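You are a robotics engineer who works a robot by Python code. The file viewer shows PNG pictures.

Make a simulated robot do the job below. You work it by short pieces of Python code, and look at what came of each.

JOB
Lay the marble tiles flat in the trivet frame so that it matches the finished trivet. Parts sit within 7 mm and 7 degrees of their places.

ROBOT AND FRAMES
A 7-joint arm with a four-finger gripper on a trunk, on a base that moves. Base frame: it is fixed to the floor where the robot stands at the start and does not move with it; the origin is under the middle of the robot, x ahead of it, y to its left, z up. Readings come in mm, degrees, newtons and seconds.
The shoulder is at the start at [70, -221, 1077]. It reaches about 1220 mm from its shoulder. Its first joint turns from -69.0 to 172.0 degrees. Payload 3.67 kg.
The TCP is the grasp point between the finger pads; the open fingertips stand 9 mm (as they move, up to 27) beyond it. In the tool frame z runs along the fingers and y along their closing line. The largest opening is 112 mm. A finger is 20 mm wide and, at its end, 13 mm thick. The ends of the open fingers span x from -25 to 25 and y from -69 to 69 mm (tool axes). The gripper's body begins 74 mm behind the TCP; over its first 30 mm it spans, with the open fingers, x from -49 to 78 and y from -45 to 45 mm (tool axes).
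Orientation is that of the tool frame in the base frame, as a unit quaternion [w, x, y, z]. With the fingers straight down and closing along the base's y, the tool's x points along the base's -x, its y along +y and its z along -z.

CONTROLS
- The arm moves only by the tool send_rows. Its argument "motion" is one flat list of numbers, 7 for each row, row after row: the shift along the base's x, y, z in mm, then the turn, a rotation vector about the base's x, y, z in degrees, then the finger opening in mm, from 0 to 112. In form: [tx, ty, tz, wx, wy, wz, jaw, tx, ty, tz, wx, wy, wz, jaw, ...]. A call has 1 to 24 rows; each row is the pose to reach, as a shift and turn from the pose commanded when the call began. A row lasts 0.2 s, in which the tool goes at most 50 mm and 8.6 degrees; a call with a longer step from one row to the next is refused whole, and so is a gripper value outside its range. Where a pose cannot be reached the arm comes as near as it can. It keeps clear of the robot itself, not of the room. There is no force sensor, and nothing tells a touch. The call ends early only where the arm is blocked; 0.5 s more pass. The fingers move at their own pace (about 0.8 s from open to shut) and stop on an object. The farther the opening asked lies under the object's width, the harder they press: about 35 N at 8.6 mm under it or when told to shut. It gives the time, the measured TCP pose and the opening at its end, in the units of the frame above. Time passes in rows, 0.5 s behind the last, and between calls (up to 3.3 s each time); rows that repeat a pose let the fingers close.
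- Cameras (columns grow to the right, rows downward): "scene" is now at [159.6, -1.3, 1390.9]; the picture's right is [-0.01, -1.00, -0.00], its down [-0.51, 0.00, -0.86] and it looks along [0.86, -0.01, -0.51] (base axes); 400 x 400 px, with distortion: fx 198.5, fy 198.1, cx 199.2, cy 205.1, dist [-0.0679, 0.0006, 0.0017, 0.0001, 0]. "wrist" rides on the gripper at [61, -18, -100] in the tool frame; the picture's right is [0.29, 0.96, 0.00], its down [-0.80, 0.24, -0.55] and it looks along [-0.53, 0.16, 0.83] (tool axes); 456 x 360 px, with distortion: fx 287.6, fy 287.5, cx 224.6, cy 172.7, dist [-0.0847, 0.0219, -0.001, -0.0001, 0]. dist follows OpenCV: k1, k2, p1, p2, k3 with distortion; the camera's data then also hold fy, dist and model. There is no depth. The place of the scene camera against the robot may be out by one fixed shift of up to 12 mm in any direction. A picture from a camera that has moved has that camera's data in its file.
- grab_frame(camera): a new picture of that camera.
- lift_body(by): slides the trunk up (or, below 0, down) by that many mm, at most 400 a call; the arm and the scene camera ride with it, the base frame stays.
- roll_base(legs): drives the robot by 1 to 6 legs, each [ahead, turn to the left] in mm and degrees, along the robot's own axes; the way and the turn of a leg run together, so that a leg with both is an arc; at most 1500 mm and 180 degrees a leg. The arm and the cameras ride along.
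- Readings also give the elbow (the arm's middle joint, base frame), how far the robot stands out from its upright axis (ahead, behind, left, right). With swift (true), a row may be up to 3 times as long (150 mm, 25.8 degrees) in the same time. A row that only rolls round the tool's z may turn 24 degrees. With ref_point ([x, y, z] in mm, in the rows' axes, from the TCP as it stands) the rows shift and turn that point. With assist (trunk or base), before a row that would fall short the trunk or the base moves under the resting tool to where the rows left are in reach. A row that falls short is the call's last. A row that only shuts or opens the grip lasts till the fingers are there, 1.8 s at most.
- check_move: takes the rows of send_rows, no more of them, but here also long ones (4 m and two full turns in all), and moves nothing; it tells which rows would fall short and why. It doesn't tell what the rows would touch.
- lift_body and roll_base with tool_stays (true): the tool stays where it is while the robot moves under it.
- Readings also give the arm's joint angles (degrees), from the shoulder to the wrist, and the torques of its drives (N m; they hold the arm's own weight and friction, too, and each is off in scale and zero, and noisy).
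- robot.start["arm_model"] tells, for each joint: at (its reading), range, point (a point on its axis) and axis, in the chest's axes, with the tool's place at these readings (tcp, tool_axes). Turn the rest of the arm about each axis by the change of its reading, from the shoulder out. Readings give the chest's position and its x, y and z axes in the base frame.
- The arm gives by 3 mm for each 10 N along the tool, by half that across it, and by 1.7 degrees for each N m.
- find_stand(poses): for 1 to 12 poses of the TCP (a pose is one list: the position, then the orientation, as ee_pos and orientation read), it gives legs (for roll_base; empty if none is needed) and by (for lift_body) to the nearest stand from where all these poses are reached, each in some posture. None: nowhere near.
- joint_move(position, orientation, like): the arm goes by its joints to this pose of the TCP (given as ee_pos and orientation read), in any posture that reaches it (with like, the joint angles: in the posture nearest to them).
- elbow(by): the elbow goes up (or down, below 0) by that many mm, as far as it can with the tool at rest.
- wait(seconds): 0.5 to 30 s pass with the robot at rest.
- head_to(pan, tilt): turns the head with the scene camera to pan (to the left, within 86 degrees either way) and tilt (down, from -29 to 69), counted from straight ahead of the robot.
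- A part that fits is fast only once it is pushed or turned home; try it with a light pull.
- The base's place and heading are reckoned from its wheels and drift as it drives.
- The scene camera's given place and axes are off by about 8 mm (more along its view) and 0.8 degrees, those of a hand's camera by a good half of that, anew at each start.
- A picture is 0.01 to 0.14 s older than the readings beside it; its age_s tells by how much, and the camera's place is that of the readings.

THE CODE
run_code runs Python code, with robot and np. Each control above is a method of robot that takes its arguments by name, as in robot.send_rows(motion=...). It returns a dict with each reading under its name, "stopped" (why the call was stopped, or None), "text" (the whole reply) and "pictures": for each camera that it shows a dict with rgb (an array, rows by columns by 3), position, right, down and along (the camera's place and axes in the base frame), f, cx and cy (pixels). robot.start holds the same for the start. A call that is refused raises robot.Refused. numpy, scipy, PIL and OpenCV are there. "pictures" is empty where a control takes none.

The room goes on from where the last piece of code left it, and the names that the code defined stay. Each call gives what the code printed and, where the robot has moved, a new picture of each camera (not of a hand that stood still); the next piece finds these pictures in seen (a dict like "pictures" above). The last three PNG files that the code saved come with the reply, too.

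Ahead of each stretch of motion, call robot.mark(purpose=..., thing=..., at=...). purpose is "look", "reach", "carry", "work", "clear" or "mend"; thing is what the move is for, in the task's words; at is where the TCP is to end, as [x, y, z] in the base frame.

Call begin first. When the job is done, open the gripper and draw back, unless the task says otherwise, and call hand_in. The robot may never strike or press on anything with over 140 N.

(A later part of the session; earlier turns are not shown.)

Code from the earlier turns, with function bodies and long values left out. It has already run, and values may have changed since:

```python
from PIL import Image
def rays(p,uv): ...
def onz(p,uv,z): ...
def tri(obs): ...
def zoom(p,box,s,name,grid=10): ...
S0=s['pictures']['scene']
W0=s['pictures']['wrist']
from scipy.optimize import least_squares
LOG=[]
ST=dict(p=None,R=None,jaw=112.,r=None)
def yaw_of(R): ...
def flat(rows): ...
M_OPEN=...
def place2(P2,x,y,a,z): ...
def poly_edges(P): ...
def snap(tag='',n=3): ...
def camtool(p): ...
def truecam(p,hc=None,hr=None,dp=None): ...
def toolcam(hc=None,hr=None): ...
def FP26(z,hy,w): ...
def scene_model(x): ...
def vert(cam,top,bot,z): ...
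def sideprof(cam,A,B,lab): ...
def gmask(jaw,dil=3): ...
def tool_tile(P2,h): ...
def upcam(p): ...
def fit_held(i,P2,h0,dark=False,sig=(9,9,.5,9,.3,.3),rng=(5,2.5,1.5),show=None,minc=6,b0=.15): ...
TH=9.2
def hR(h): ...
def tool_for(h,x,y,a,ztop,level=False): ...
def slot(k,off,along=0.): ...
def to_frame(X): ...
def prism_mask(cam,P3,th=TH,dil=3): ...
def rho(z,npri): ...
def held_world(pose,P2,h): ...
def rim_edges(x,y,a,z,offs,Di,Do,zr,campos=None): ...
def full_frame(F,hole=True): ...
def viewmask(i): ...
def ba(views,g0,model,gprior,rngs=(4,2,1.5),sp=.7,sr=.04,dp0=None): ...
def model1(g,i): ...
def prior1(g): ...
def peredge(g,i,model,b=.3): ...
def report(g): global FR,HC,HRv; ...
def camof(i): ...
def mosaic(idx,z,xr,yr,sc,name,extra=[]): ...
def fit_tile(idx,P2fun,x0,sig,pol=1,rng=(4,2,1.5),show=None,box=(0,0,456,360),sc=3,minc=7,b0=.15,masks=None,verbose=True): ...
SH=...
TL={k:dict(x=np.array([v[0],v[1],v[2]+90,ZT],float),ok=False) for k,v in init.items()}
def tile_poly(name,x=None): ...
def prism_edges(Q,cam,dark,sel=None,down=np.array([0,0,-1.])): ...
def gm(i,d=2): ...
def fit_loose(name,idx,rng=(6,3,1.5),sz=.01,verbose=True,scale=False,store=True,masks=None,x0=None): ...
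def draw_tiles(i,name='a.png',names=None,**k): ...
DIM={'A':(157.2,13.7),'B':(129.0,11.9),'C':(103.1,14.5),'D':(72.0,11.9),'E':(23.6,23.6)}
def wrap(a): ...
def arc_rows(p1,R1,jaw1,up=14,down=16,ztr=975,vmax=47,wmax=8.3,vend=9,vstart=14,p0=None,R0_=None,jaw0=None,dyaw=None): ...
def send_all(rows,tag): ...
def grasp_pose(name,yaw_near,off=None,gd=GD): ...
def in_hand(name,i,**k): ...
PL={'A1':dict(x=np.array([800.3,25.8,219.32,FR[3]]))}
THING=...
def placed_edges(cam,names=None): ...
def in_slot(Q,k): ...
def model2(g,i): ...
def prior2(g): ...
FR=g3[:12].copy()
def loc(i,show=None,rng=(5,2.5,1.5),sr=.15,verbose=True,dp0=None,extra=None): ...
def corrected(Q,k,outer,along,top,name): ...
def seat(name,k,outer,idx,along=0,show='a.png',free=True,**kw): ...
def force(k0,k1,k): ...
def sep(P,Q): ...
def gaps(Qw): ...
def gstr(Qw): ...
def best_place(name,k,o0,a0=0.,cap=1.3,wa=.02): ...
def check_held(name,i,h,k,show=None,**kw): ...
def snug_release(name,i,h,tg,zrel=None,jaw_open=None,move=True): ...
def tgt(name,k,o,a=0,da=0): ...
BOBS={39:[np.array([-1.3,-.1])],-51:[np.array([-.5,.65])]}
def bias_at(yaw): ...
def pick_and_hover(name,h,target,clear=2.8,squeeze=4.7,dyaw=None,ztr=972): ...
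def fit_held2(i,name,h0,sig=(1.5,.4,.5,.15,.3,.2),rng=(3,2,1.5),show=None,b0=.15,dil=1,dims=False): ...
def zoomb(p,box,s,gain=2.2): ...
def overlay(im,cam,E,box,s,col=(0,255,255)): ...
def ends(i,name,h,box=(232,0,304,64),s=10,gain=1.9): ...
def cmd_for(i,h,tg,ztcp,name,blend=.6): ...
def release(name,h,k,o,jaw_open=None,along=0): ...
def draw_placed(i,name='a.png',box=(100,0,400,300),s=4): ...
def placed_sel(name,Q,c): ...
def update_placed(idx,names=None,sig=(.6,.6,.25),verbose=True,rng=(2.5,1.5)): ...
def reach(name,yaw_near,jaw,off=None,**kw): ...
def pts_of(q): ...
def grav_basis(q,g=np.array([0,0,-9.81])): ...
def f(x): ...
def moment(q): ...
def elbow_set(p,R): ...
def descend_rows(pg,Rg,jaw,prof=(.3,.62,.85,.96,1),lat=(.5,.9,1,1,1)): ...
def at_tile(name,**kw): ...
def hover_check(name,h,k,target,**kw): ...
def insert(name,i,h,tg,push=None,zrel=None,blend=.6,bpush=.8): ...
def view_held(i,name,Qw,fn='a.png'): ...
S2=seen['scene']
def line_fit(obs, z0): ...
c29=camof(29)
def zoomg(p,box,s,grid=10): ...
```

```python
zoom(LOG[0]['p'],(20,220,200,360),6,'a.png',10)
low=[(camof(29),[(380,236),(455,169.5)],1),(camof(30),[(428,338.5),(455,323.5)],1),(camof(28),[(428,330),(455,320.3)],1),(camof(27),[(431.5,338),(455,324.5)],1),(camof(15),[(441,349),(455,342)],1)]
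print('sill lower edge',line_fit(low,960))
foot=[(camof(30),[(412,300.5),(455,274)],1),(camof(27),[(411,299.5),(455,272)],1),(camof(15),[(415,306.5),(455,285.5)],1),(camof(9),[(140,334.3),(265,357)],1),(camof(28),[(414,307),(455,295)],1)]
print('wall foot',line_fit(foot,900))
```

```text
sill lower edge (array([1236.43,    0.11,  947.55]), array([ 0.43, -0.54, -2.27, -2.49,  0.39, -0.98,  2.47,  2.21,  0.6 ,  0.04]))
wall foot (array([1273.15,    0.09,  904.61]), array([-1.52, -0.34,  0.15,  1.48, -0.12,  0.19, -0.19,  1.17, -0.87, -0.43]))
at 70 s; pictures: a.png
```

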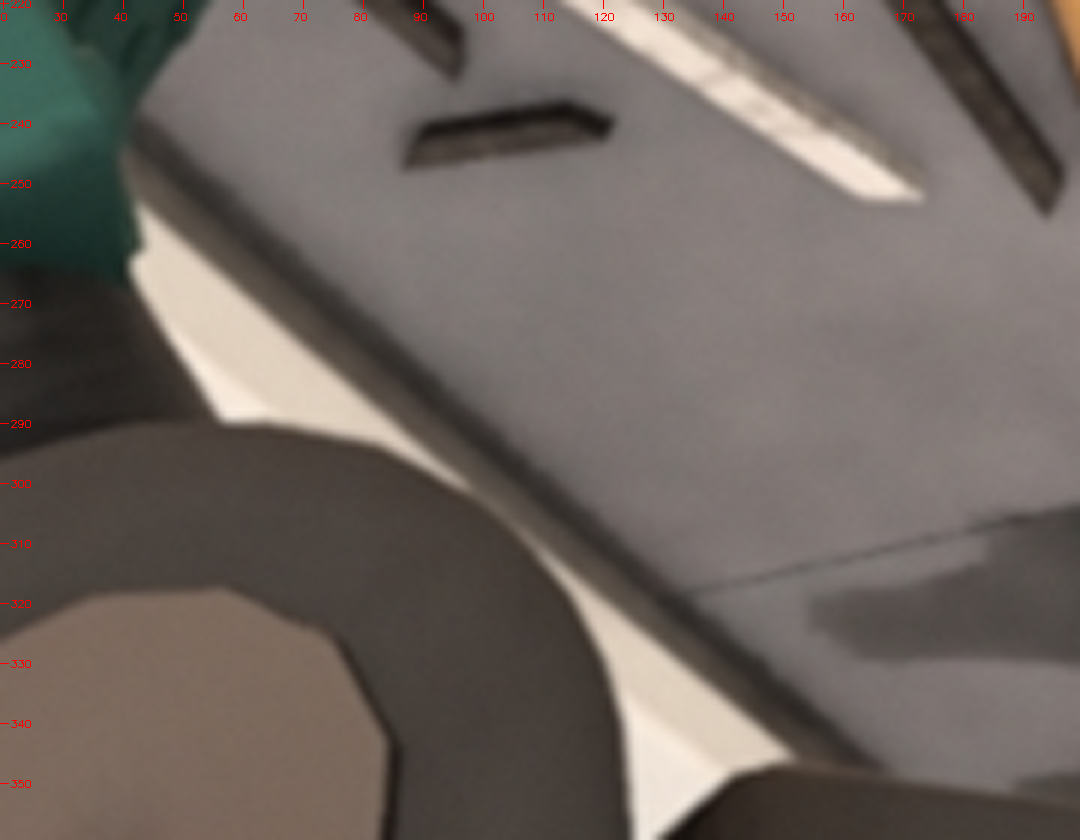

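```python
low2=low+[(camof(0),[(44,254),(150,344.5)],2)]
print('sill lower edge',line_fit(low2,950))
print('sill upper edge',line_fit([(camof(29),[(394,256),(455,206)],1),(camof(0),[(52,279),(138,347)],1),(S0,[(115,167.3),(230,170.8)],.2),(S2,[(105,169.5),(240,171)],.2)],970))
# top of the face, taking it as upright over the lower edge
v=line_fit(low2,950)[0]
for c,uv in [(camof(29),(394,256)),(camof(29),(455,206)),(camof(0),(52,279)),(camof(0),(138,347)),(S0,(233,171)),(S2,(243.7,170.7)),(S0,(233,175)),(S2,(243.7,174.7))]:
    d=rays(c,[uv])[0]; o=c['position']; t=(v[0]+v[1]*o[1]-o[0])/(d[0]-v[1]*d[1]); print(o+t*d)
for n_,t in TL.items():
    if not t.get('gone'): print(n_,t['x'],'to sill front %.0f'%((v[0]+v[1]*t['x'][1]-t['x'][0])/np.hypot(1,v[1])))
```

```text
sill lower edge (array([1233.88,    0.1 ,  948.53]), array([ 0.85,  0.18, -2.62, -2.8 ,  0.84, -0.5 ,  2.17,  1.95,  1.05,  0.5 , -1.11, -0.33]))
sill upper edge (array([1180.29,    0.09, 1009.12]), array([ 0.27, -0.3 ,  0.04, -0.02,  0.06, -0.03,  0.72,  0.5 ]))
[1219.19 -144.62  971.65]
[1224.76  -89.78  970.75]
[1257.08  228.33  972.38]
[1283.8   491.27  970.95]
[1213.61 -199.54  988.2 ]
[1213.41 -201.46  989.79]
[1213.41 -201.51  964.09]
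[1212.99 -205.64  963.  ]
B2 [1177.49  157.84   93.12  908.1 ] to sill front 72
B4 [1149.33 -113.35   84.98  908.1 ] to sill front 73
C1 [1083.01  138.82   -4.35  908.1 ] to sill front 164
C2 [1194.28  -73.57  267.11  908.1 ] to sill front 32
C3 [1079.88 -214.08  171.03  908.1 ] to sill front 132
C4 [ 845.73 -194.34  177.22  908.1 ] to sill front 367
D1 [1187.4   245.46  163.85  908.1 ] to sill front 71
D2 [1127.82    2.48  -30.69  908.09] to sill front 106
D3 [1198.  -225.   180.   908.1] to sill front 13
D4 [ 702.41 -173.87  -10.68  908.1 ] to sill front 511
E1 [1125.49   97.92   83.04  908.1 ] to sill front 118
E2 [1203.    17.    90.   908.1] to sill front 32
E3 [ 998.87 -190.12  130.78  908.1 ] to sill front 215
E4 [704.96 119.09 141.25 908.1 ] to sill front 538
at 70 s; pictures: none, as the robot has not moved
```

```python
tc=toolcam()
def onx(uv,x):
    d=rays(tc,uv); o=tc['position']; return o+d*((x-o[0])/d[:,0])[:,None]
print(LOG[18]['r']['gripper_width'])
zoom(LOG[18]['p'],(20,60,240,320),4,'a.png',10); zoom(LOG[18]['p'],(240,90,456,360),4,'b.png',10)
for x_ in (25,27):
    print(x_,'left cap, knuckle out, top, link',onx([(170,124),(138,128),(165,111.5),(186,80),(176,106),(128,165),(90,230),(54,287)],x_).round(1).tolist())
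    print(x_,'right cap, knuckle out, link',onx([(340,170),(364,183),(301,110),(318,152),(360,198),(385,242),(411,288)],x_).round(1).tolist())
```

```text
21.4
25 left cap, knuckle out, top, link [[25.0, -24.0, -21.1], [25.0, -30.6, -27.3], [25.0, -26.4, -14.4], [25.0, -24.3, 17.6], [25.0, -24.2, -8.7], [25.0, -28.7, -42.6], [25.0, -29.3, -59.9], [25.0, -30.0, -69.3]]
25 right cap, knuckle out, link [[25.0, 24.5, -21.4], [25.0, 30.7, -25.2], [25.0, 23.1, 22.4], [25.0, 19.9, -13.5], [25.0, 25.7, -33.5], [25.0, 25.3, -48.2], [25.0, 25.1, -59.3]]
27 left cap, knuckle out, top, link [[27.0, -23.7, -25.1], [27.0, -29.9, -31.0], [27.0, -26.0, -18.9], [27.0, -24.0, 11.2], [27.0, -23.9, -13.5], [27.0, -28.1, -45.3], [27.0, -28.7, -61.6], [27.0, -29.4, -70.4]]
27 right cap, knuckle out, link [[27.0, 21.9, -25.4], [27.0, 27.7, -29.1], [27.0, 20.5, 15.7], [27.0, 17.5, -18.0], [27.0, 23.0, -36.9], [27.0, 22.6, -50.7], [27.0, 22.4, -61.0]]
at 70 s; pictures: a.png, b.png
```

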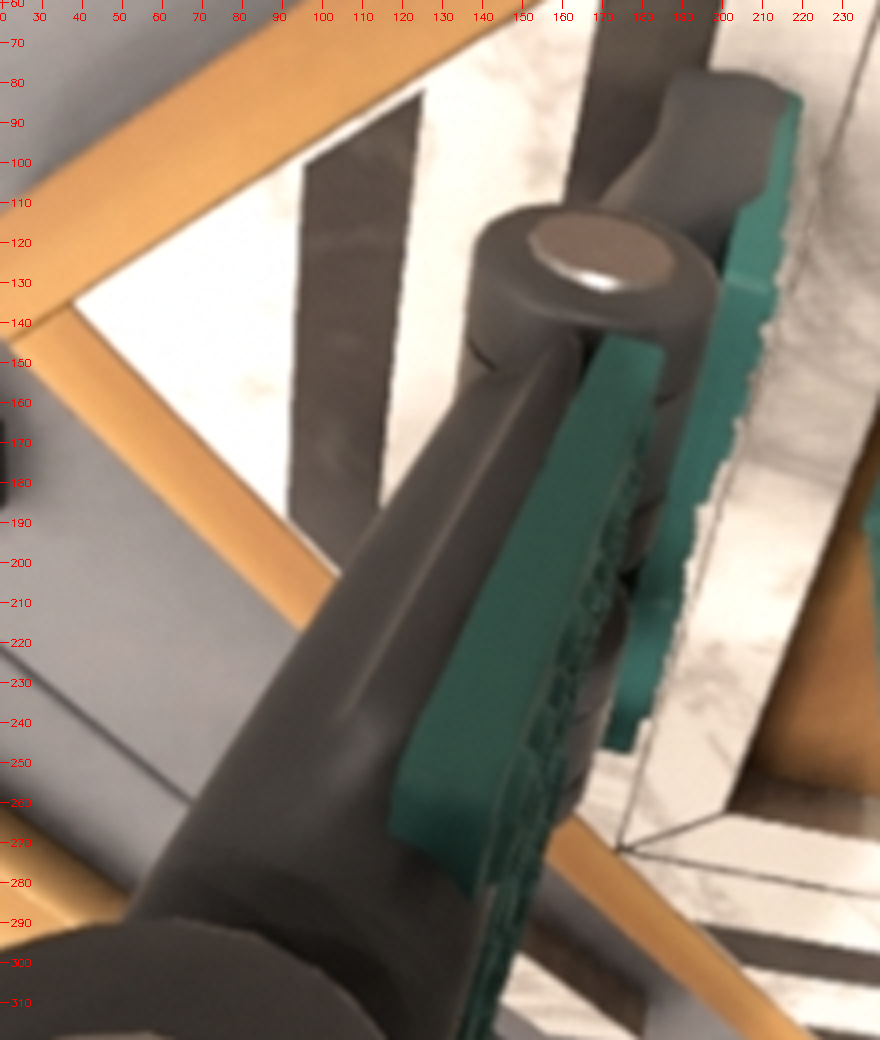

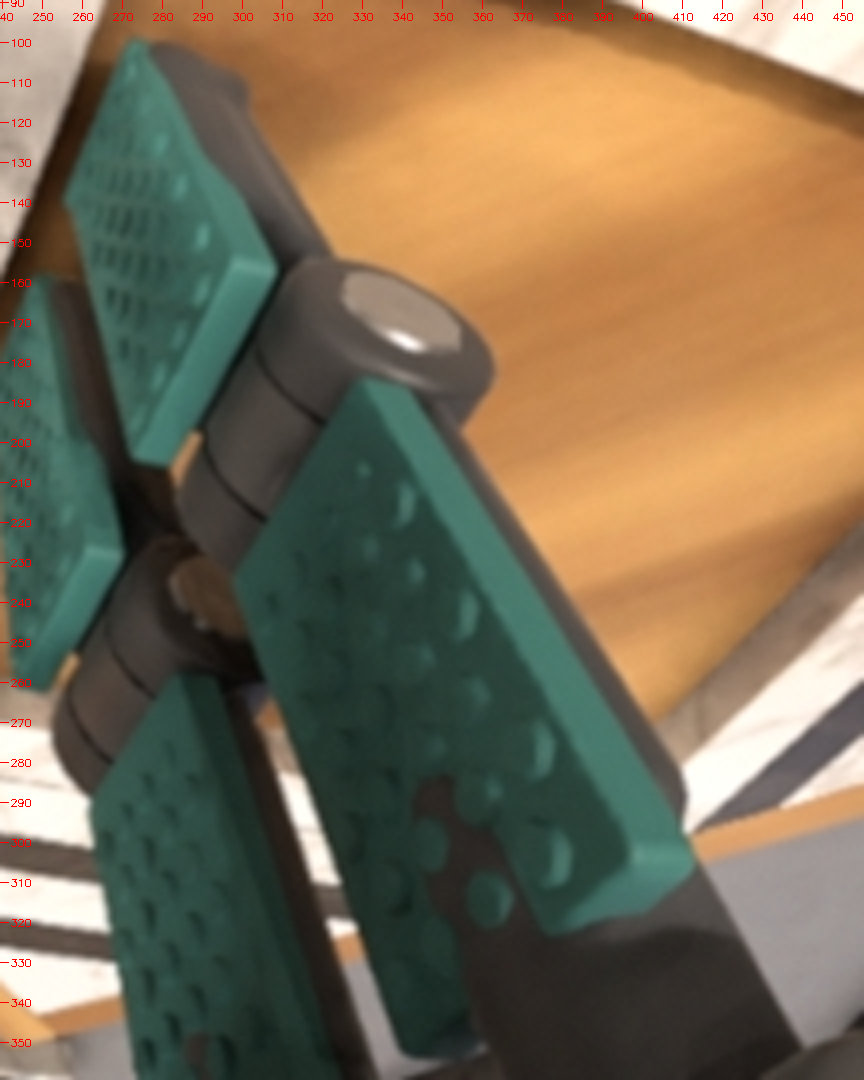

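```python
ST['p']=ST['p']+np.array([.9,-1.25,-.5])
def reach(name,yaw_near,jaw,off=None,down=26,**kw):
    pg,Rg=grasp_pose(name,yaw_near,off=off); pg=pg-bias_at(yaw_of(Rg))*[1,1,0]
    rows=arc_rows(pg,Rg,jaw,down=down,vend=5,**kw)
    t=robot.check_move(motion=flat(rows if len(rows)<=24 else rows[1::2]+rows[-1:]))['text']; assert t.startswith('every row'),t
    robot.mark(purpose="reach",thing=THING[name[0]],at=[float(v) for v in pg])
    r=send_all(rows,'at '+name)
    return at_tile(name)
i,h=reach('B2',-87,19,off=9)
```

```text
[33] at B2 n=13 t=73.2 stop=None pos=[1179.4  169.6  930.8] err=[2.25 3.36 0.1 ] yaw=-86.60 rerr=[0.   0.   0.29] jaw=18.6 q=[102.6, 13.0, 33.5, 62.1, 133.7, 53.4, -52.8]
  snap[34] means=[116, 114, 114] camtool=[1177.04  168.41  930.89] err=[-0.11  2.17  0.19] yaw=-86.51 rerr=[0.   0.02 0.37]
  lean [-0.02  0.02] moment [ 62.55 -23.62]
  expected [-10.58   0.18 -22.79  -0.37   0.     0.  ]
  held [ -9.25  -0.15 -22.75  -0.48  -0.     0.     0.     0.  ] d [ 1.33 -0.33  0.04 -0.1  -0.    0.  ] n [28 19 64 16] res [-0.01, -0.31, -0.08, -0.02]
at 73 s; pictures: scene, wrist, a.png
```

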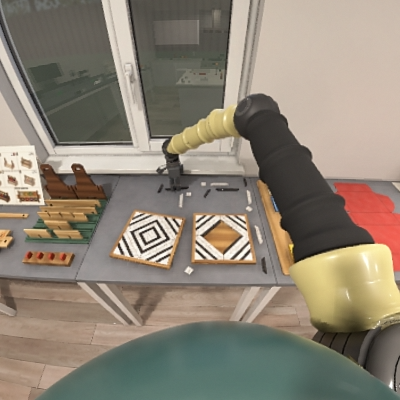

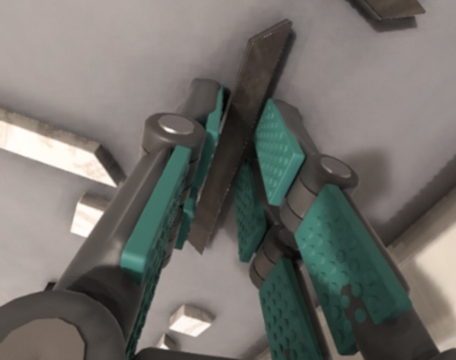

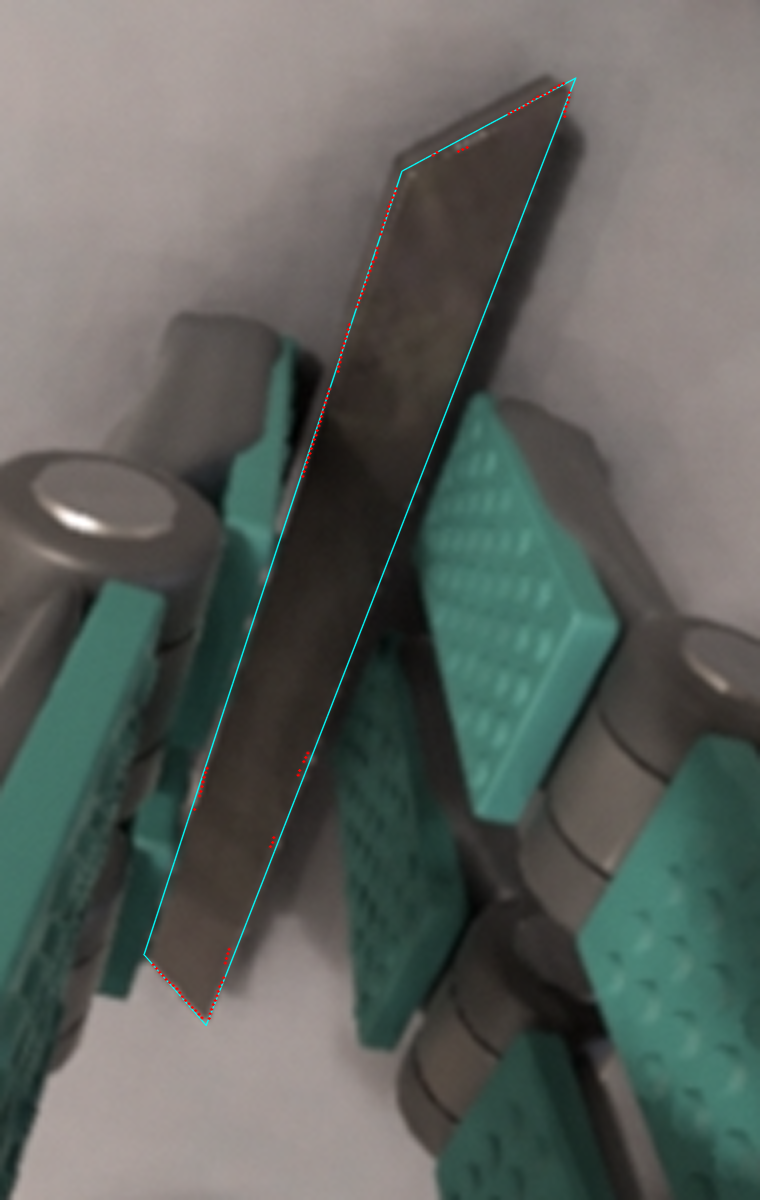

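```python
tg=best_place('B2',0,65.2)
h=np.array([-9.4,0.05,-23.0,0,0,0])
i,h2=hover_check('B2',h,0,tg)
Image.fromarray(ends(i,'B2',h2,gain=1.6)).save('b.png')
```

```text
best B2 [64.59 -0.13  0.09] {'A3': 1.14, 'A2': 1.35, 'A4': 2.22, 'B1': 1.16, 'B3': 1.28}
[34] over slot B2 n=13 t=76.5 stop=None pos=[890.3 -67.  950.8] err=[0.19 2.39 0.03] yaw=-140.48 rerr=[0.07 0.15 0.13] jaw=11.9 q=[130.6, 17.7, -0.4, 118.8, 132.8, 15.1, 5.8]
  snap[35] means=[112, 115, 117] camtool=[889.72 -66.36 951.84] err=[-0.39  3.03  1.07] yaw=-140.59 rerr=[0.1  0.05 0.03]
  lean [-0.01  0.01] moment [ 45.55 -32.45]
  loc[35] dp=[-0.23 -1.68 -0.15  0.02  0.11 -0.06  0.27] n=630 med=0.063 sd=[0.11 0.1  0.14 0.05] true-cmd=[-0.62  1.35  0.92] rot-cmd=[ 0.12  0.16 -0.03]
  held [ -8.91  -0.26 -22.7   -0.03   0.04  -0.     0.     0.  ] d [ 0.49 -0.31  0.3  -0.03  0.04 -0.  ] n [130   8  33   7] res [-0.09, -0.53, -1.06, -0.15]
  A3 k0 outer 79.45 79.40 along 0.07 moved [ 0.26  0.23 -0.07] n [[60, 11, 0, 8]]
  A2 k3 outer 80.50 79.96 along -0.02 moved [-0.23 -0.1  -0.09] n [[56, 7, 52]]
  A4 k1 outer 80.11 80.08 along 0.03 moved [-0.   -0.21 -0.05] n [[0, 0, 11, 8]]
  B1 k1 outer 65.98 65.06 along 0.05 moved [-0.18 -0.15  0.12] n [[0, 50]]
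  B3 k3 outer 66.17 66.56 along 0.14 moved [-0.08 -0.07  0.04] n [[0, 0, 54, 54]]
[[63.28, -63.94, 12.71], [63.23, 65.06, 12.51], [51.33, 53.16, 12.57], [51.38, -52.04, 12.73]] {'A3': 2.47, 'A2': 2.38, 'A4': 1.35, 'B1': -0.33, 'B3': 0.84}
at 76 s; pictures: scene, wrist, a.png, b.png
```

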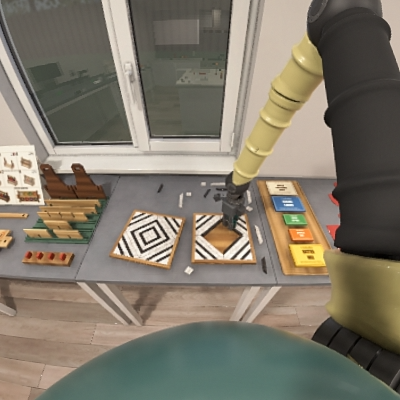

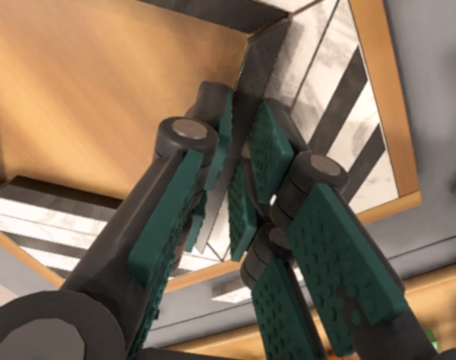

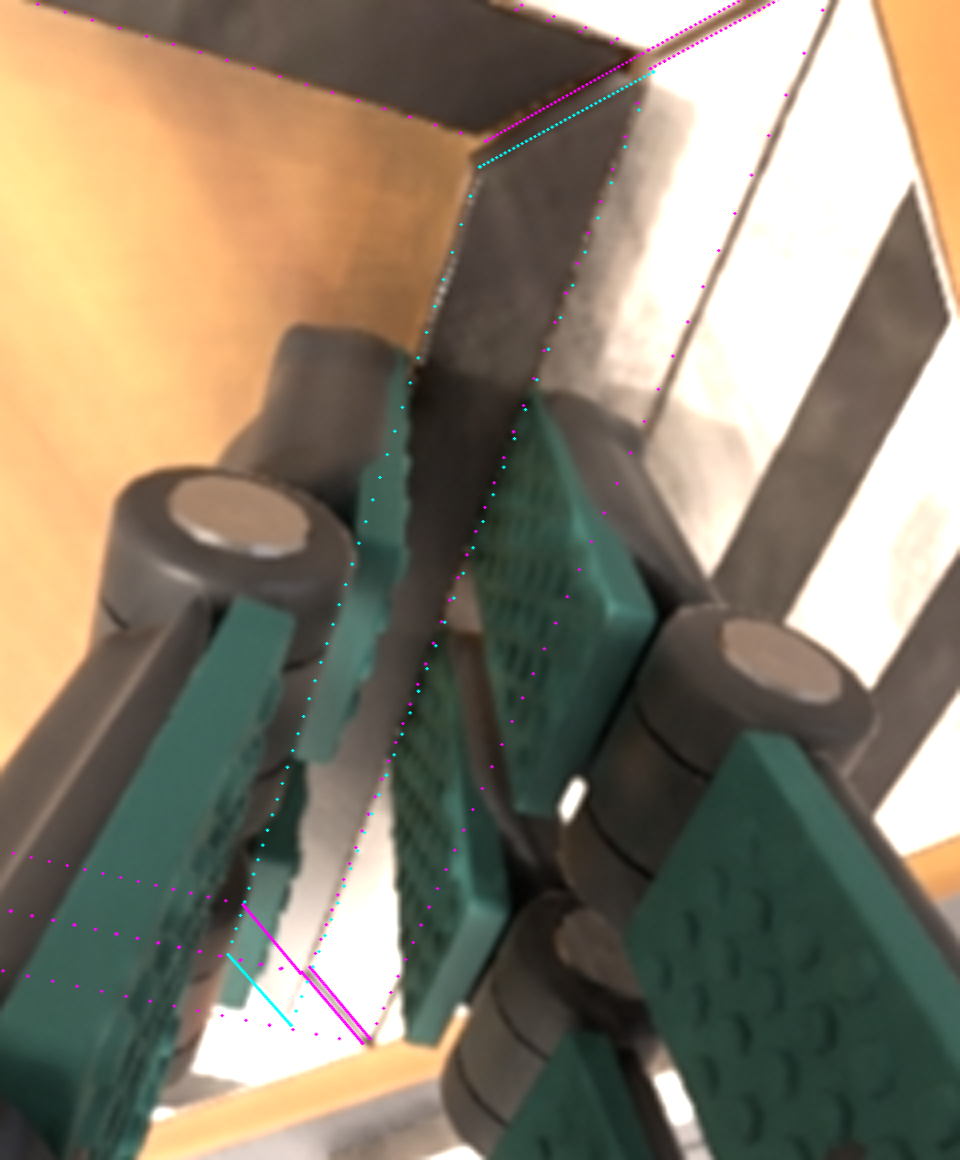

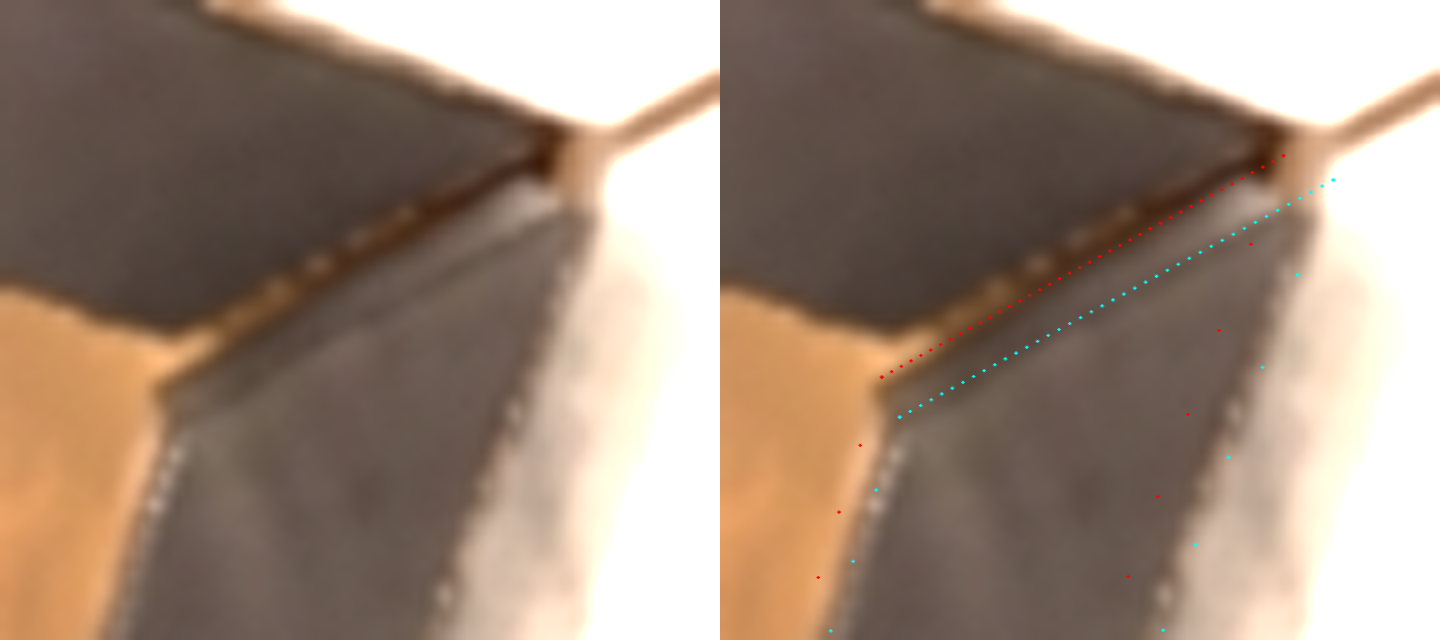

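```python
def gm(i,d=2,dh=None):
    j=LOG[i]['r']['gripper_width']; m=gmask(j,d) if j<50 else M_OPEN.copy()
    if LOG[i].get('held') is not None and j<50 and LOG[i].get('holding',True): m=m|prism_mask(upcam(LOG[i]['p']),tool_tile(*LOG[i]['held']),dil=(3 if d>=3 else 0) if dh is None else dh)
    return m
h2=np.array([-9.3,.03,-22.9,0,0,0]); LOG[i]['held']=(SH['B'],h2)
update_placed([i],['B1'],sig=(1,1,.3),rng=(4,2.5,1.5)); update_placed([i],['B1','A3'],sig=(1,1,.3))
Qw=held_world(LOG[i]['true'],SH['B'],h2); print(in_slot(Qw,0).round(2).tolist(),gstr(Qw))
def near_end(i,Qw,box=(200,0,320,70),s=10,gain=1.4,fn='a.png'):
    im=zoomb(LOG[i]['alts'],box,s,gain)
    overlay(im,camof(i),np.concatenate([poly_edges(t['Q']) for t in PL.values()]),box,s,(255,0,255))
    if Qw is not None: overlay(im,camof(i),poly_edges(Qw),box,s); overlay(im,camof(i),poly_edges(Qw-[0,0,TH]),box,s,(255,0,0))
    Image.fromarray(im).save(fn)
near_end(i,Qw); tg=best_place('B2',0,65.2)
```

```text
B1 k1 outer 66.04 64.90 along -0.45 moved [ 0.28 -0.42  0.1 ] n [[0, 52, 2]]
  B1 k1 outer 66.08 64.79 along -0.40 moved [-0.05  0.01  0.06] n [[0, 52, 1]]
  A3 k0 outer 79.39 79.62 along 0.32 moved [ 0.25  0.1  -0.11] n [[60, 11, 27, 10]]
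[[63.03, -64.32, 12.46], [62.91, 64.68, 12.36], [51.02, 52.77, 12.41], [51.12, -52.43, 12.49]] {'A3': 2.68, 'A2': 1.99, 'A4': 1.73, 'B1': -0.57, 'B3': 0.38}
  best B2 [64.72 -0.34 -0.09] {'A3': 1.08, 'A2': 1.46, 'A4': 2.26, 'B1': 1.12, 'B3': 1.17}
at 76 s; pictures: a.png
```

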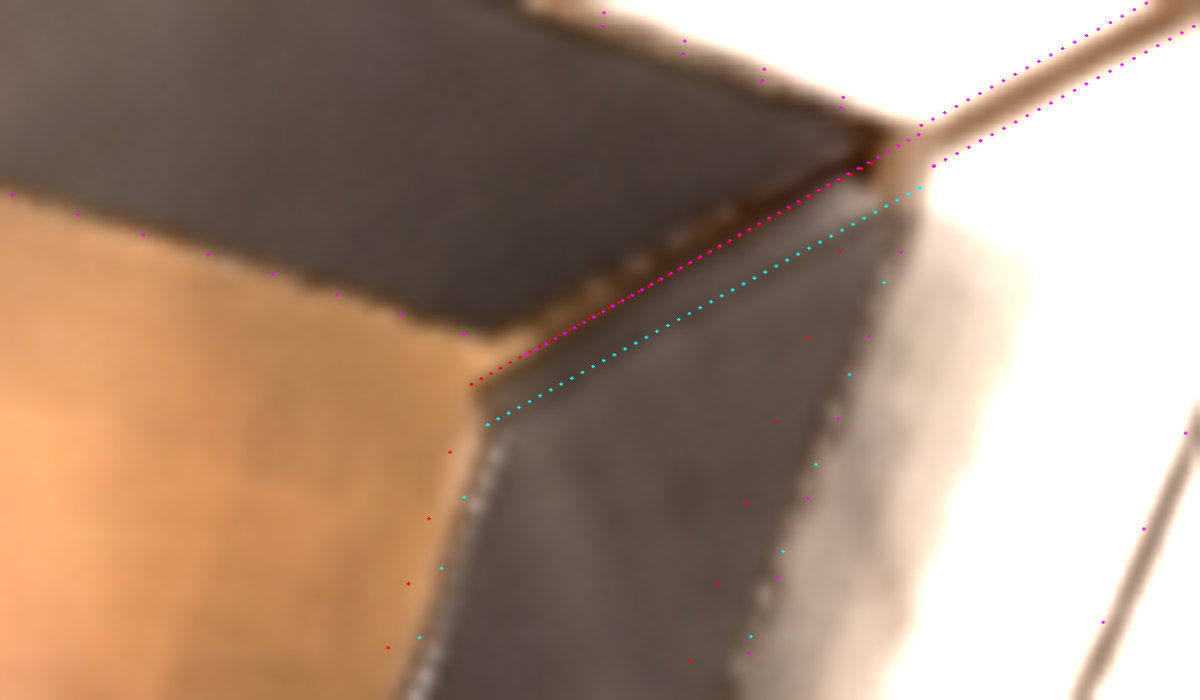

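```python
def set_placed(name,k,o0,o1,along):
    w=DIM[name[0]][1]; L=DIM[name[0]][0]; da=np.degrees(np.arctan2(o0-o1,L))
    sx,sy,sa=slot(k,(o0+o1)/2-w/2,along); PL[name]=dict(x=np.array([sx,sy,sa+da,FR[3]]),k=k); PL[name]['Q']=place2(SH[name[0]],*PL[name]['x'])
m_=in_slot(onz(camof(i),[(251,32.7),(281.5,15.5),(205,20.2),(245,32.8)],FR[3]),1); print(m_,'along',m_[:2,1]+m_[:2,0]-66.1+64.5)
set_placed('B1',1,66.1,65.4,.9); print(in_slot(PL['B1']['Q'],1))
tg=best_place('B2',0,65.2)
i2=insert('B2',i,h2,tg,push=tgt('B2',0,66.5,0),blend=.3,bpush=.3)
h3,Qw=check_held('B2',i2,h2,0); Qw=held_world(LOG[i2]['true'],SH['B'],h2); print(in_slot(Qw,0).round(2).tolist()); view_held(i2,'B2',Qw)
```

```text
[[ 54.72 -52.38   0.  ]
 [ 64.1  -61.6    0.  ]
 [ 53.9  -33.78   0.  ]
 [ 54.   -50.12   0.  ]] along [0.74 0.9 ]
[[ 66.1  -63.57   0.  ]
 [ 65.4   65.43   0.  ]
 [ 53.56  53.47   0.  ]
 [ 54.14 -51.73   0.  ]]
  best B2 [64.43  0.28 -0.09] {'A3': 1.37, 'A2': 2.09, 'A4': 1.64, 'B1': 1.5, 'B3': 1.41}
  insert [[0.72, -0.63, -1.33], [0.72, -0.63, -3.33], [0.72, -0.63, -5.93], [1.8, -2.4, -5.93]]
[35] in B2 n=4 t=77.6 stop=None pos=[892.5 -70.8 945.8] err=[0.59 0.99 0.96] yaw=-140.48 rerr=[0.18 0.19 0.19] jaw=11.9 q=[129.8, 18.0, -0.5, 118.3, 132.5, 14.8, 5.8]
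  snap[36] means=[121, 119, 119] camtool=[891.82 -70.88 945.1 ] err=[-0.09  0.91  0.26] yaw=-140.52 rerr=[0.06 0.08 0.15]
  loc[36] dp=[-0.47  0.22 -0.02  0.07  0.08 -0.06  0.29] n=607 med=0.064 sd=[0.1  0.1  0.13 0.05] true-cmd=[-0.55  1.13  0.24] rot-cmd=[0.12 0.15 0.09]
  held [ -9.06   0.01 -22.78   0.08   0.05  -0.     0.     0.  ] d [ 0.24 -0.02  0.12  0.08  0.05 -0.  ] n [117  36  24   6] res [-0.05, -0.06, -0.67, 0.08]
[[66.43, -64.28, 6.03], [65.99, 64.72, 5.82], [54.13, 52.78, 5.88], [54.49, -52.42, 6.05]] {'A3': -0.72, 'A2': 2.57, 'A4': 1.98, 'B1': 2.66, 'B3': 2.77} tcp z 945.08
[[66.32, -64.52, 5.84], [66.05, 64.48, 5.76], [54.17, 52.55, 5.81], [54.39, -52.65, 5.88]]
at 78 s; pictures: scene, wrist, a.png
```

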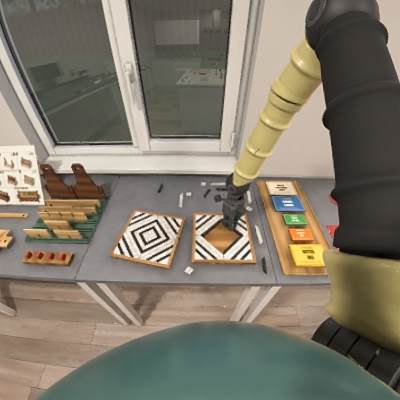

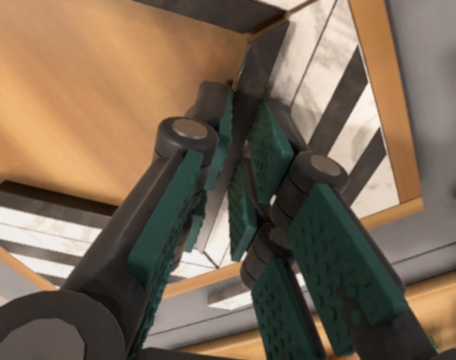

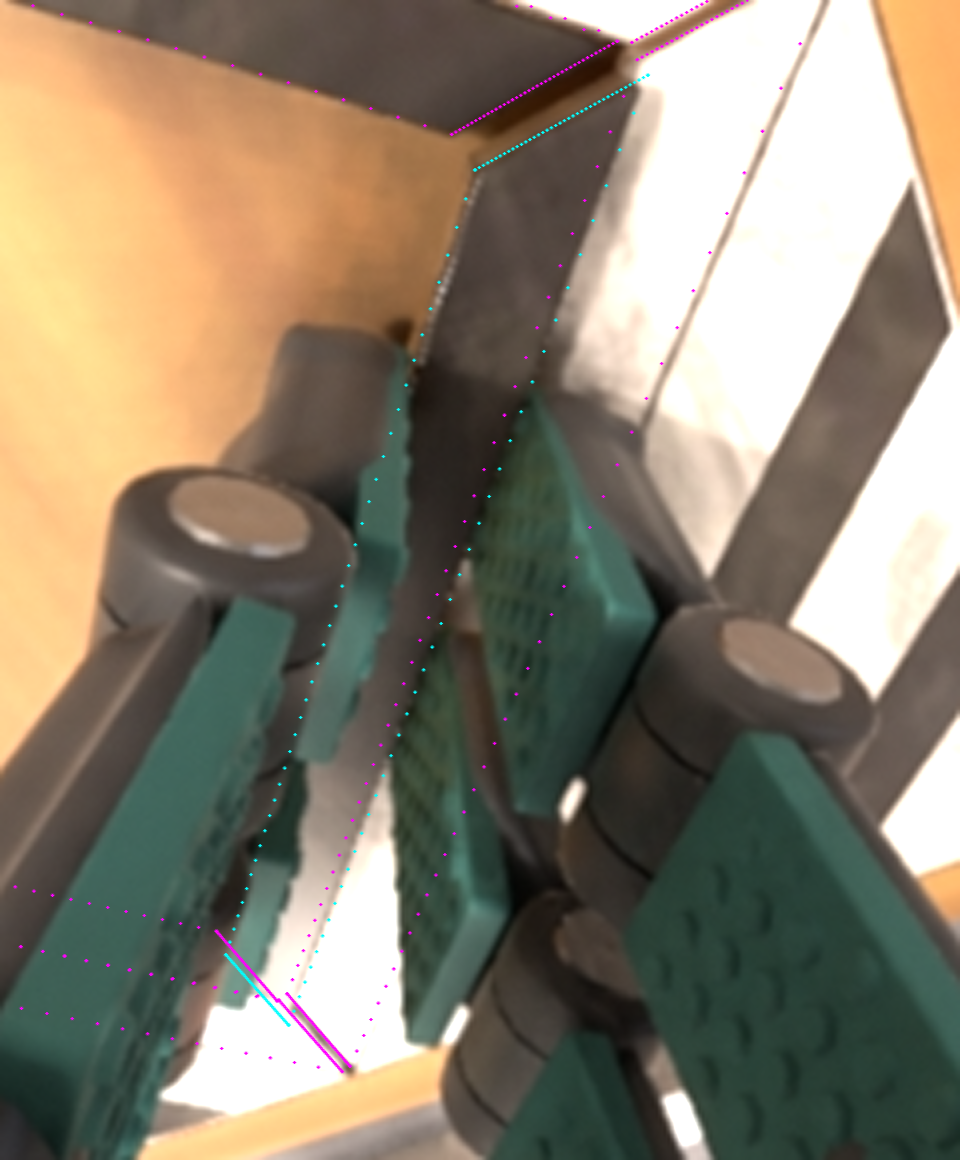

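```python
BOBS[-141]=[np.array([-.55,1.15])]
i3=release('B2',h2,0,66)
update_placed([i3],['A3','A4','A2','B2','B3']); draw_placed(i3)
for nme,v in [('E2',[34]),('D1',[0,2,34]),('E1',[2,5,34])]: fit_loose(nme,v,rng=(8,4,2,1.5),store=(nme=='E2'))
draw_tiles(34,'b.png',names=[n for n in TL if not TL[n].get('gone')])
```

```text
[36] open B2 n=1 t=78.4 stop=None pos=[892.9 -71.  946.3] err=[0.99 0.79 1.46] yaw=-140.48 rerr=[0.18 0.19 0.19] jaw=18.8 q=[129.9, 18.1, -0.5, 118.2, 132.5, 15.0, 5.8]
  snap[37] means=[117, 118, 120] camtool=[892.68 -69.6  945.53] err=[0.77 2.19 0.69] yaw=-140.55 rerr=[0.21 0.03 0.13]
  loc[37] dp=[-0.87 -1.46  0.14  0.02  0.13 -0.09  0.27] n=625 med=0.073 sd=[0.1  0.1  0.14 0.05] true-cmd=[-0.1   0.72  0.83] rot-cmd=[0.23 0.16 0.04]
  A3 k0 outer 80.44 80.19 along 0.23 moved [ 0.43 -0.69  0.17] n [[72, 11, 122, 10]]
  A4 k1 outer 80.02 80.03 along 0.04 moved [-0.06 -0.04 -0.01] n [[0, 0, 8, 5]]
  A2 k3 outer 80.60 80.05 along 0.09 moved [-0.   -0.14  0.01] n [[59, 10, 51]]
  B2 k0 outer 66.43 66.05 along 0.10 moved [0.13 0.03 0.05] n [[16, 24]]
  B3 k3 outer 66.25 66.57 along 0.14 moved [-0.03 -0.03  0.03] n [[52, 51]]
  E2 [1202.8    13.99   77.55  908.1     0.      0.  ] n [56] med 0.08 sd [0.13 0.12 0.84 0.01]
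  D1 [1191.43  244.53  164.34  908.1     0.     -0.  ] n [41, 36, 43] med 0.07 sd [0.13 0.15 0.45 0.01]
  E1 [1125.46   98.35   82.3   908.09    0.     -0.  ] n [29, 44, 48] med 0.35 sd [0.07 0.12 0.65 0.01]
at 78 s; pictures: scene, wrist, a.png, b.png
```

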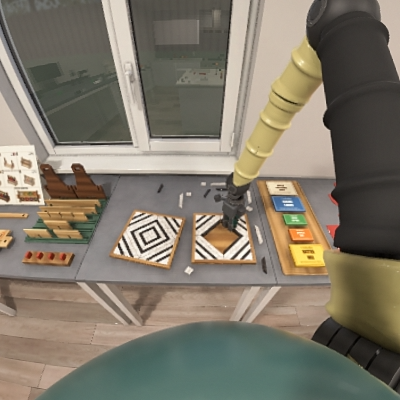

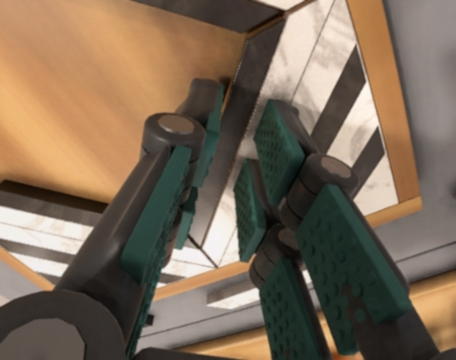

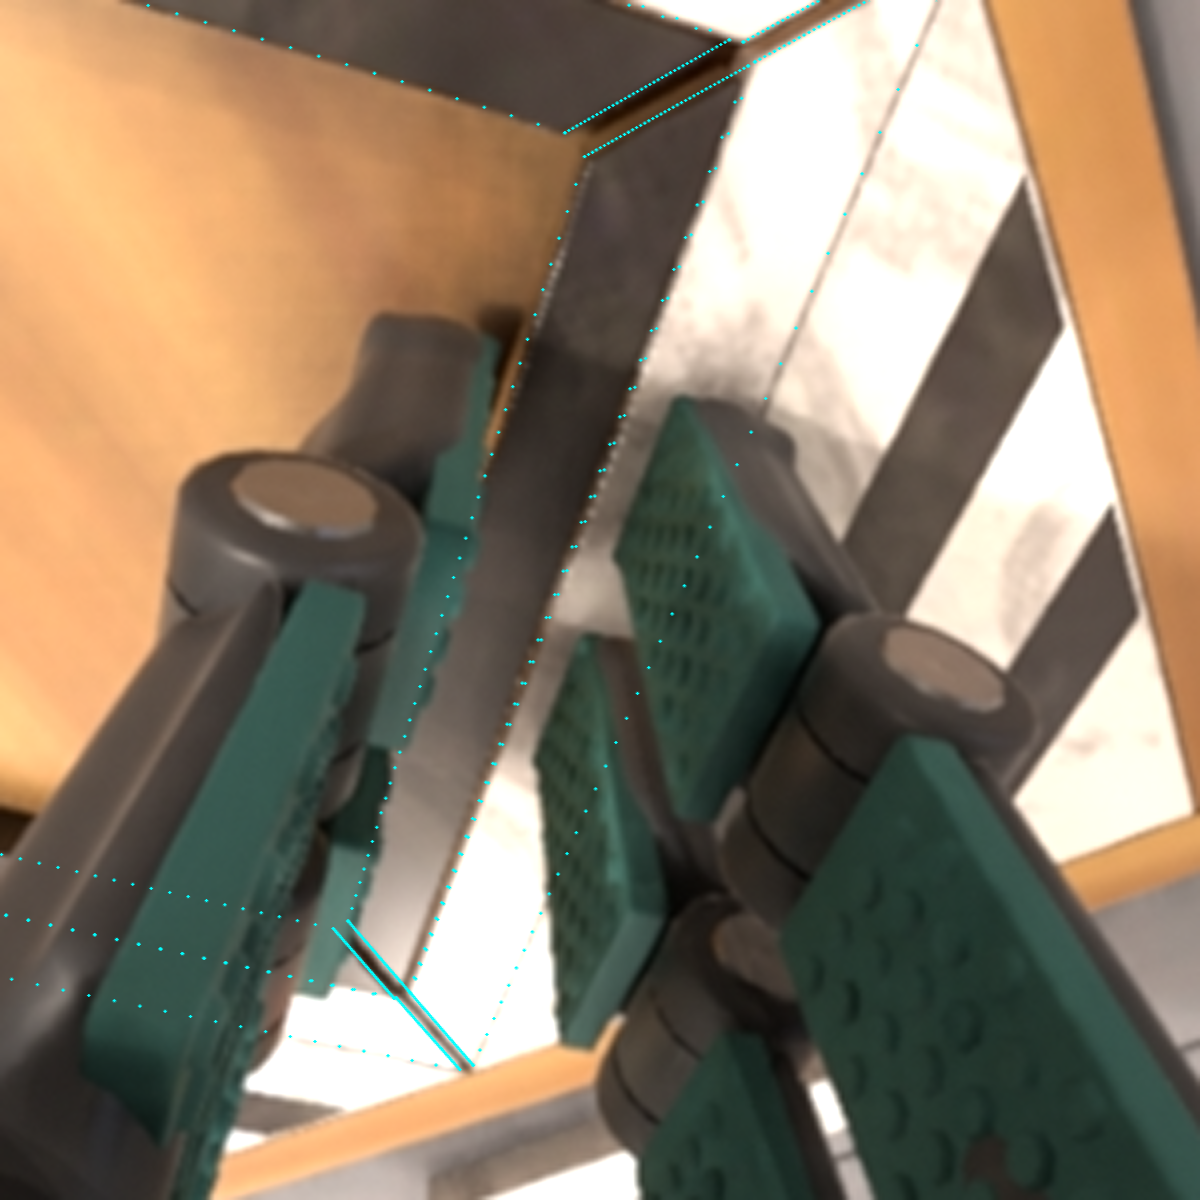

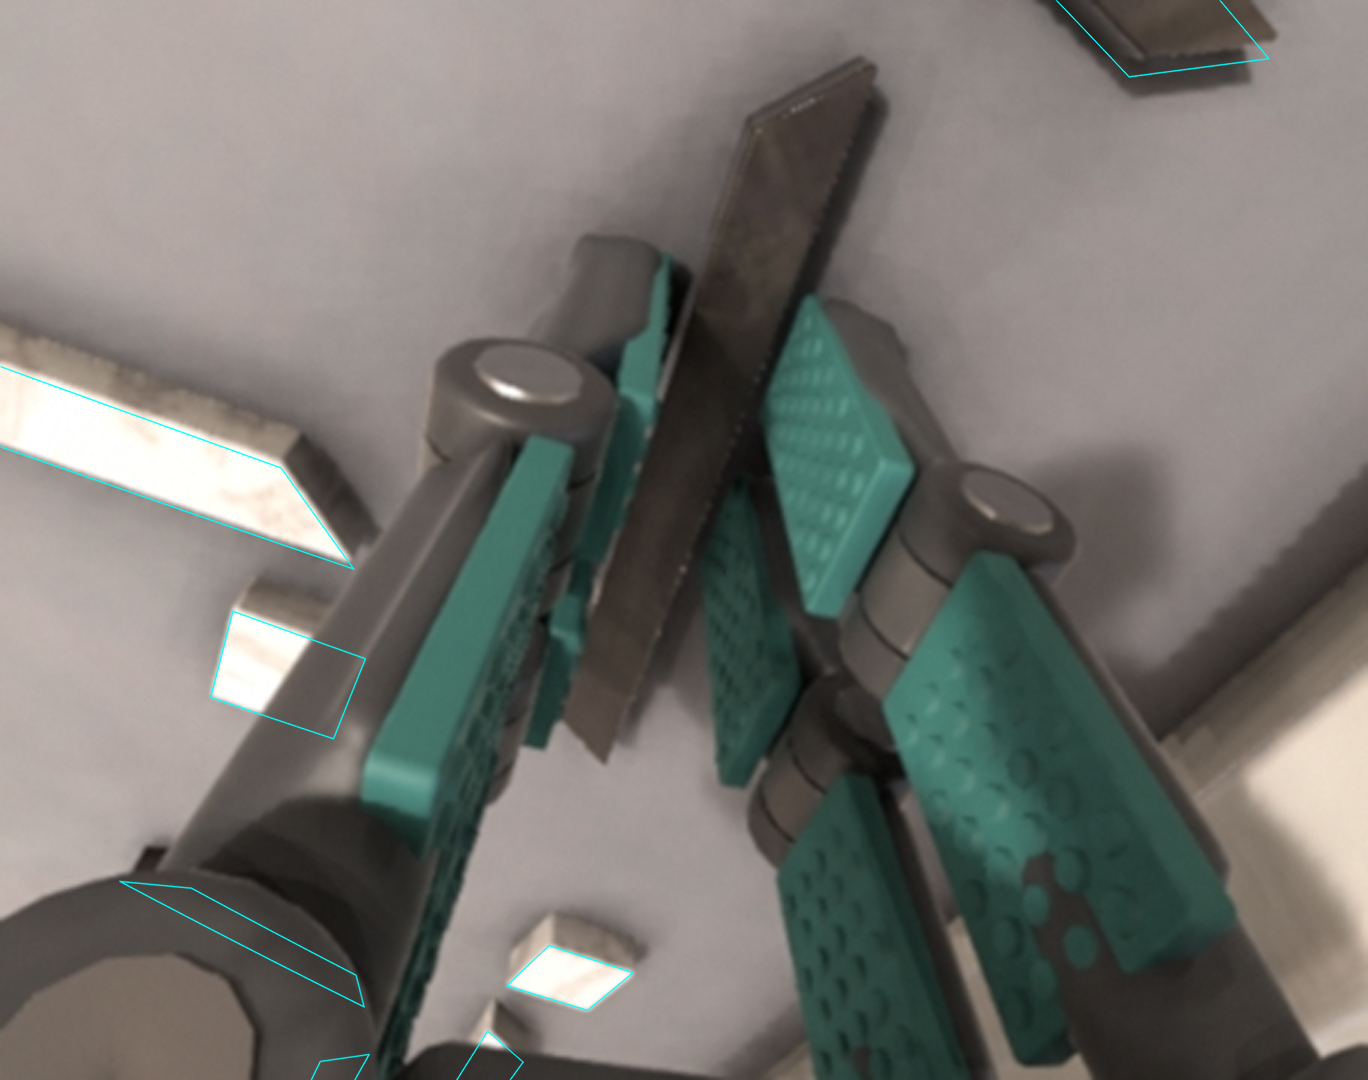

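```python
TL['D1']['x'][:3]=[1191.4,244.5,164.3]
pg,Rg=grasp_pose('B4',-95,off=9)
r1=arc_rows(pg,Rg,19,down=26,vend=5)
tg=best_place('B4',2,65.2); pt_,Rt_=tool_for(np.array([-9,0,-23,0,0,0.]),*tg,FR[3]+12)
r2=arc_rows(pt_,Rt_,19,p0=pg,R0_=Rg,up=24,down=10)
rows=r1[1::2]+r1[-1:]+r2[1::2]+r2[-1:]; print(len(r1),len(r2),len(rows)); c=robot.check_move(motion=flat(rows)); print(c['text']); print(ST['r']['text'])
```

```text
best B4 [64.89  1.12 -0.18] {'A1': 0.87, 'A2': 1.25, 'A4': 2.93, 'B1': 0.9, 'B3': 0.97}
10 19 16
every row is in reach
t: 78.4
ee_pos: [892.9, -71.0, 946.3]
orientation: [-0.002, 0.941, 0.338, -0.001]
gripper_width: 18.8
joint angles: [129.9, 18.1, -0.5, 118.2, 132.5, 15.0, 5.8]
joint torques: [36.55, -8.83, 4.65, -5.81, 0.02, -0.18, -0.17]
elbow: [771.3, -161.4, 1627.4]
joints allow a turn about the tool's z of: [190.0, -200.0]
trunk travel left (down, up): [-785.0, 55.0]
robot x, y, heading: [223.8, 107.7, 12.8]
stands out: [682.0, 280.0, 300.0, 460.0]
chest position: [224.4, 108.1, 1336.1]
chest axes: [[0.9742, 0.2258, -0.0002], [-0.2258, 0.9742, 0.0003], [0.0003, -0.0002, 1.0]]
head pan, tilt: [-18.0, 46.0]
at 78 s; pictures: scene, wrist
```

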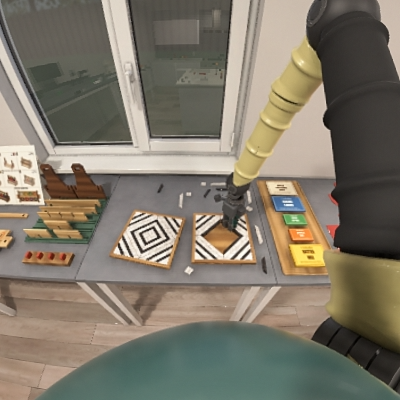

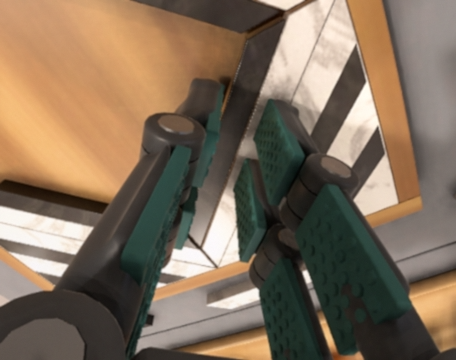

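```python
i,h=reach('B4',-95,19,off=9)
zoom(LOG[i]['p'],(0,0,456,360),3,'b.png',20)
```

```text
[37] at B4 n=10 t=80.9 stop=None pos=[1149.7 -103.3  930.2] err=[-0.48  1.61 -0.5 ] yaw=-95.11 rerr=[ 0.25  0.07 -0.08] jaw=18.8 q=[110.8, 33.5, 24.8, 76.8, 129.4, 47.3, -55.2]
  snap[38] means=[116, 111, 117] camtool=[1150.02 -103.17  931.51] err=[-0.15  1.74  0.81] yaw=-95.07 rerr=[ 0.22  0.24 -0.04]
  lean [-0.01  0.05] moment [ 55.46 -41.48]
  expected [-10.29  -0.31 -23.38   0.04   0.     0.  ]
  held [ -7.29  -0.54 -21.72  -0.11   0.05   0.     0.    -0.  ] d [ 3.   -0.22  1.66 -0.15  0.05  0.  ] n [37 32 85 17] res [0.46, -0.61, 0.35, -0.75]
at 81 s; pictures: scene, wrist, a.png, b.png
```

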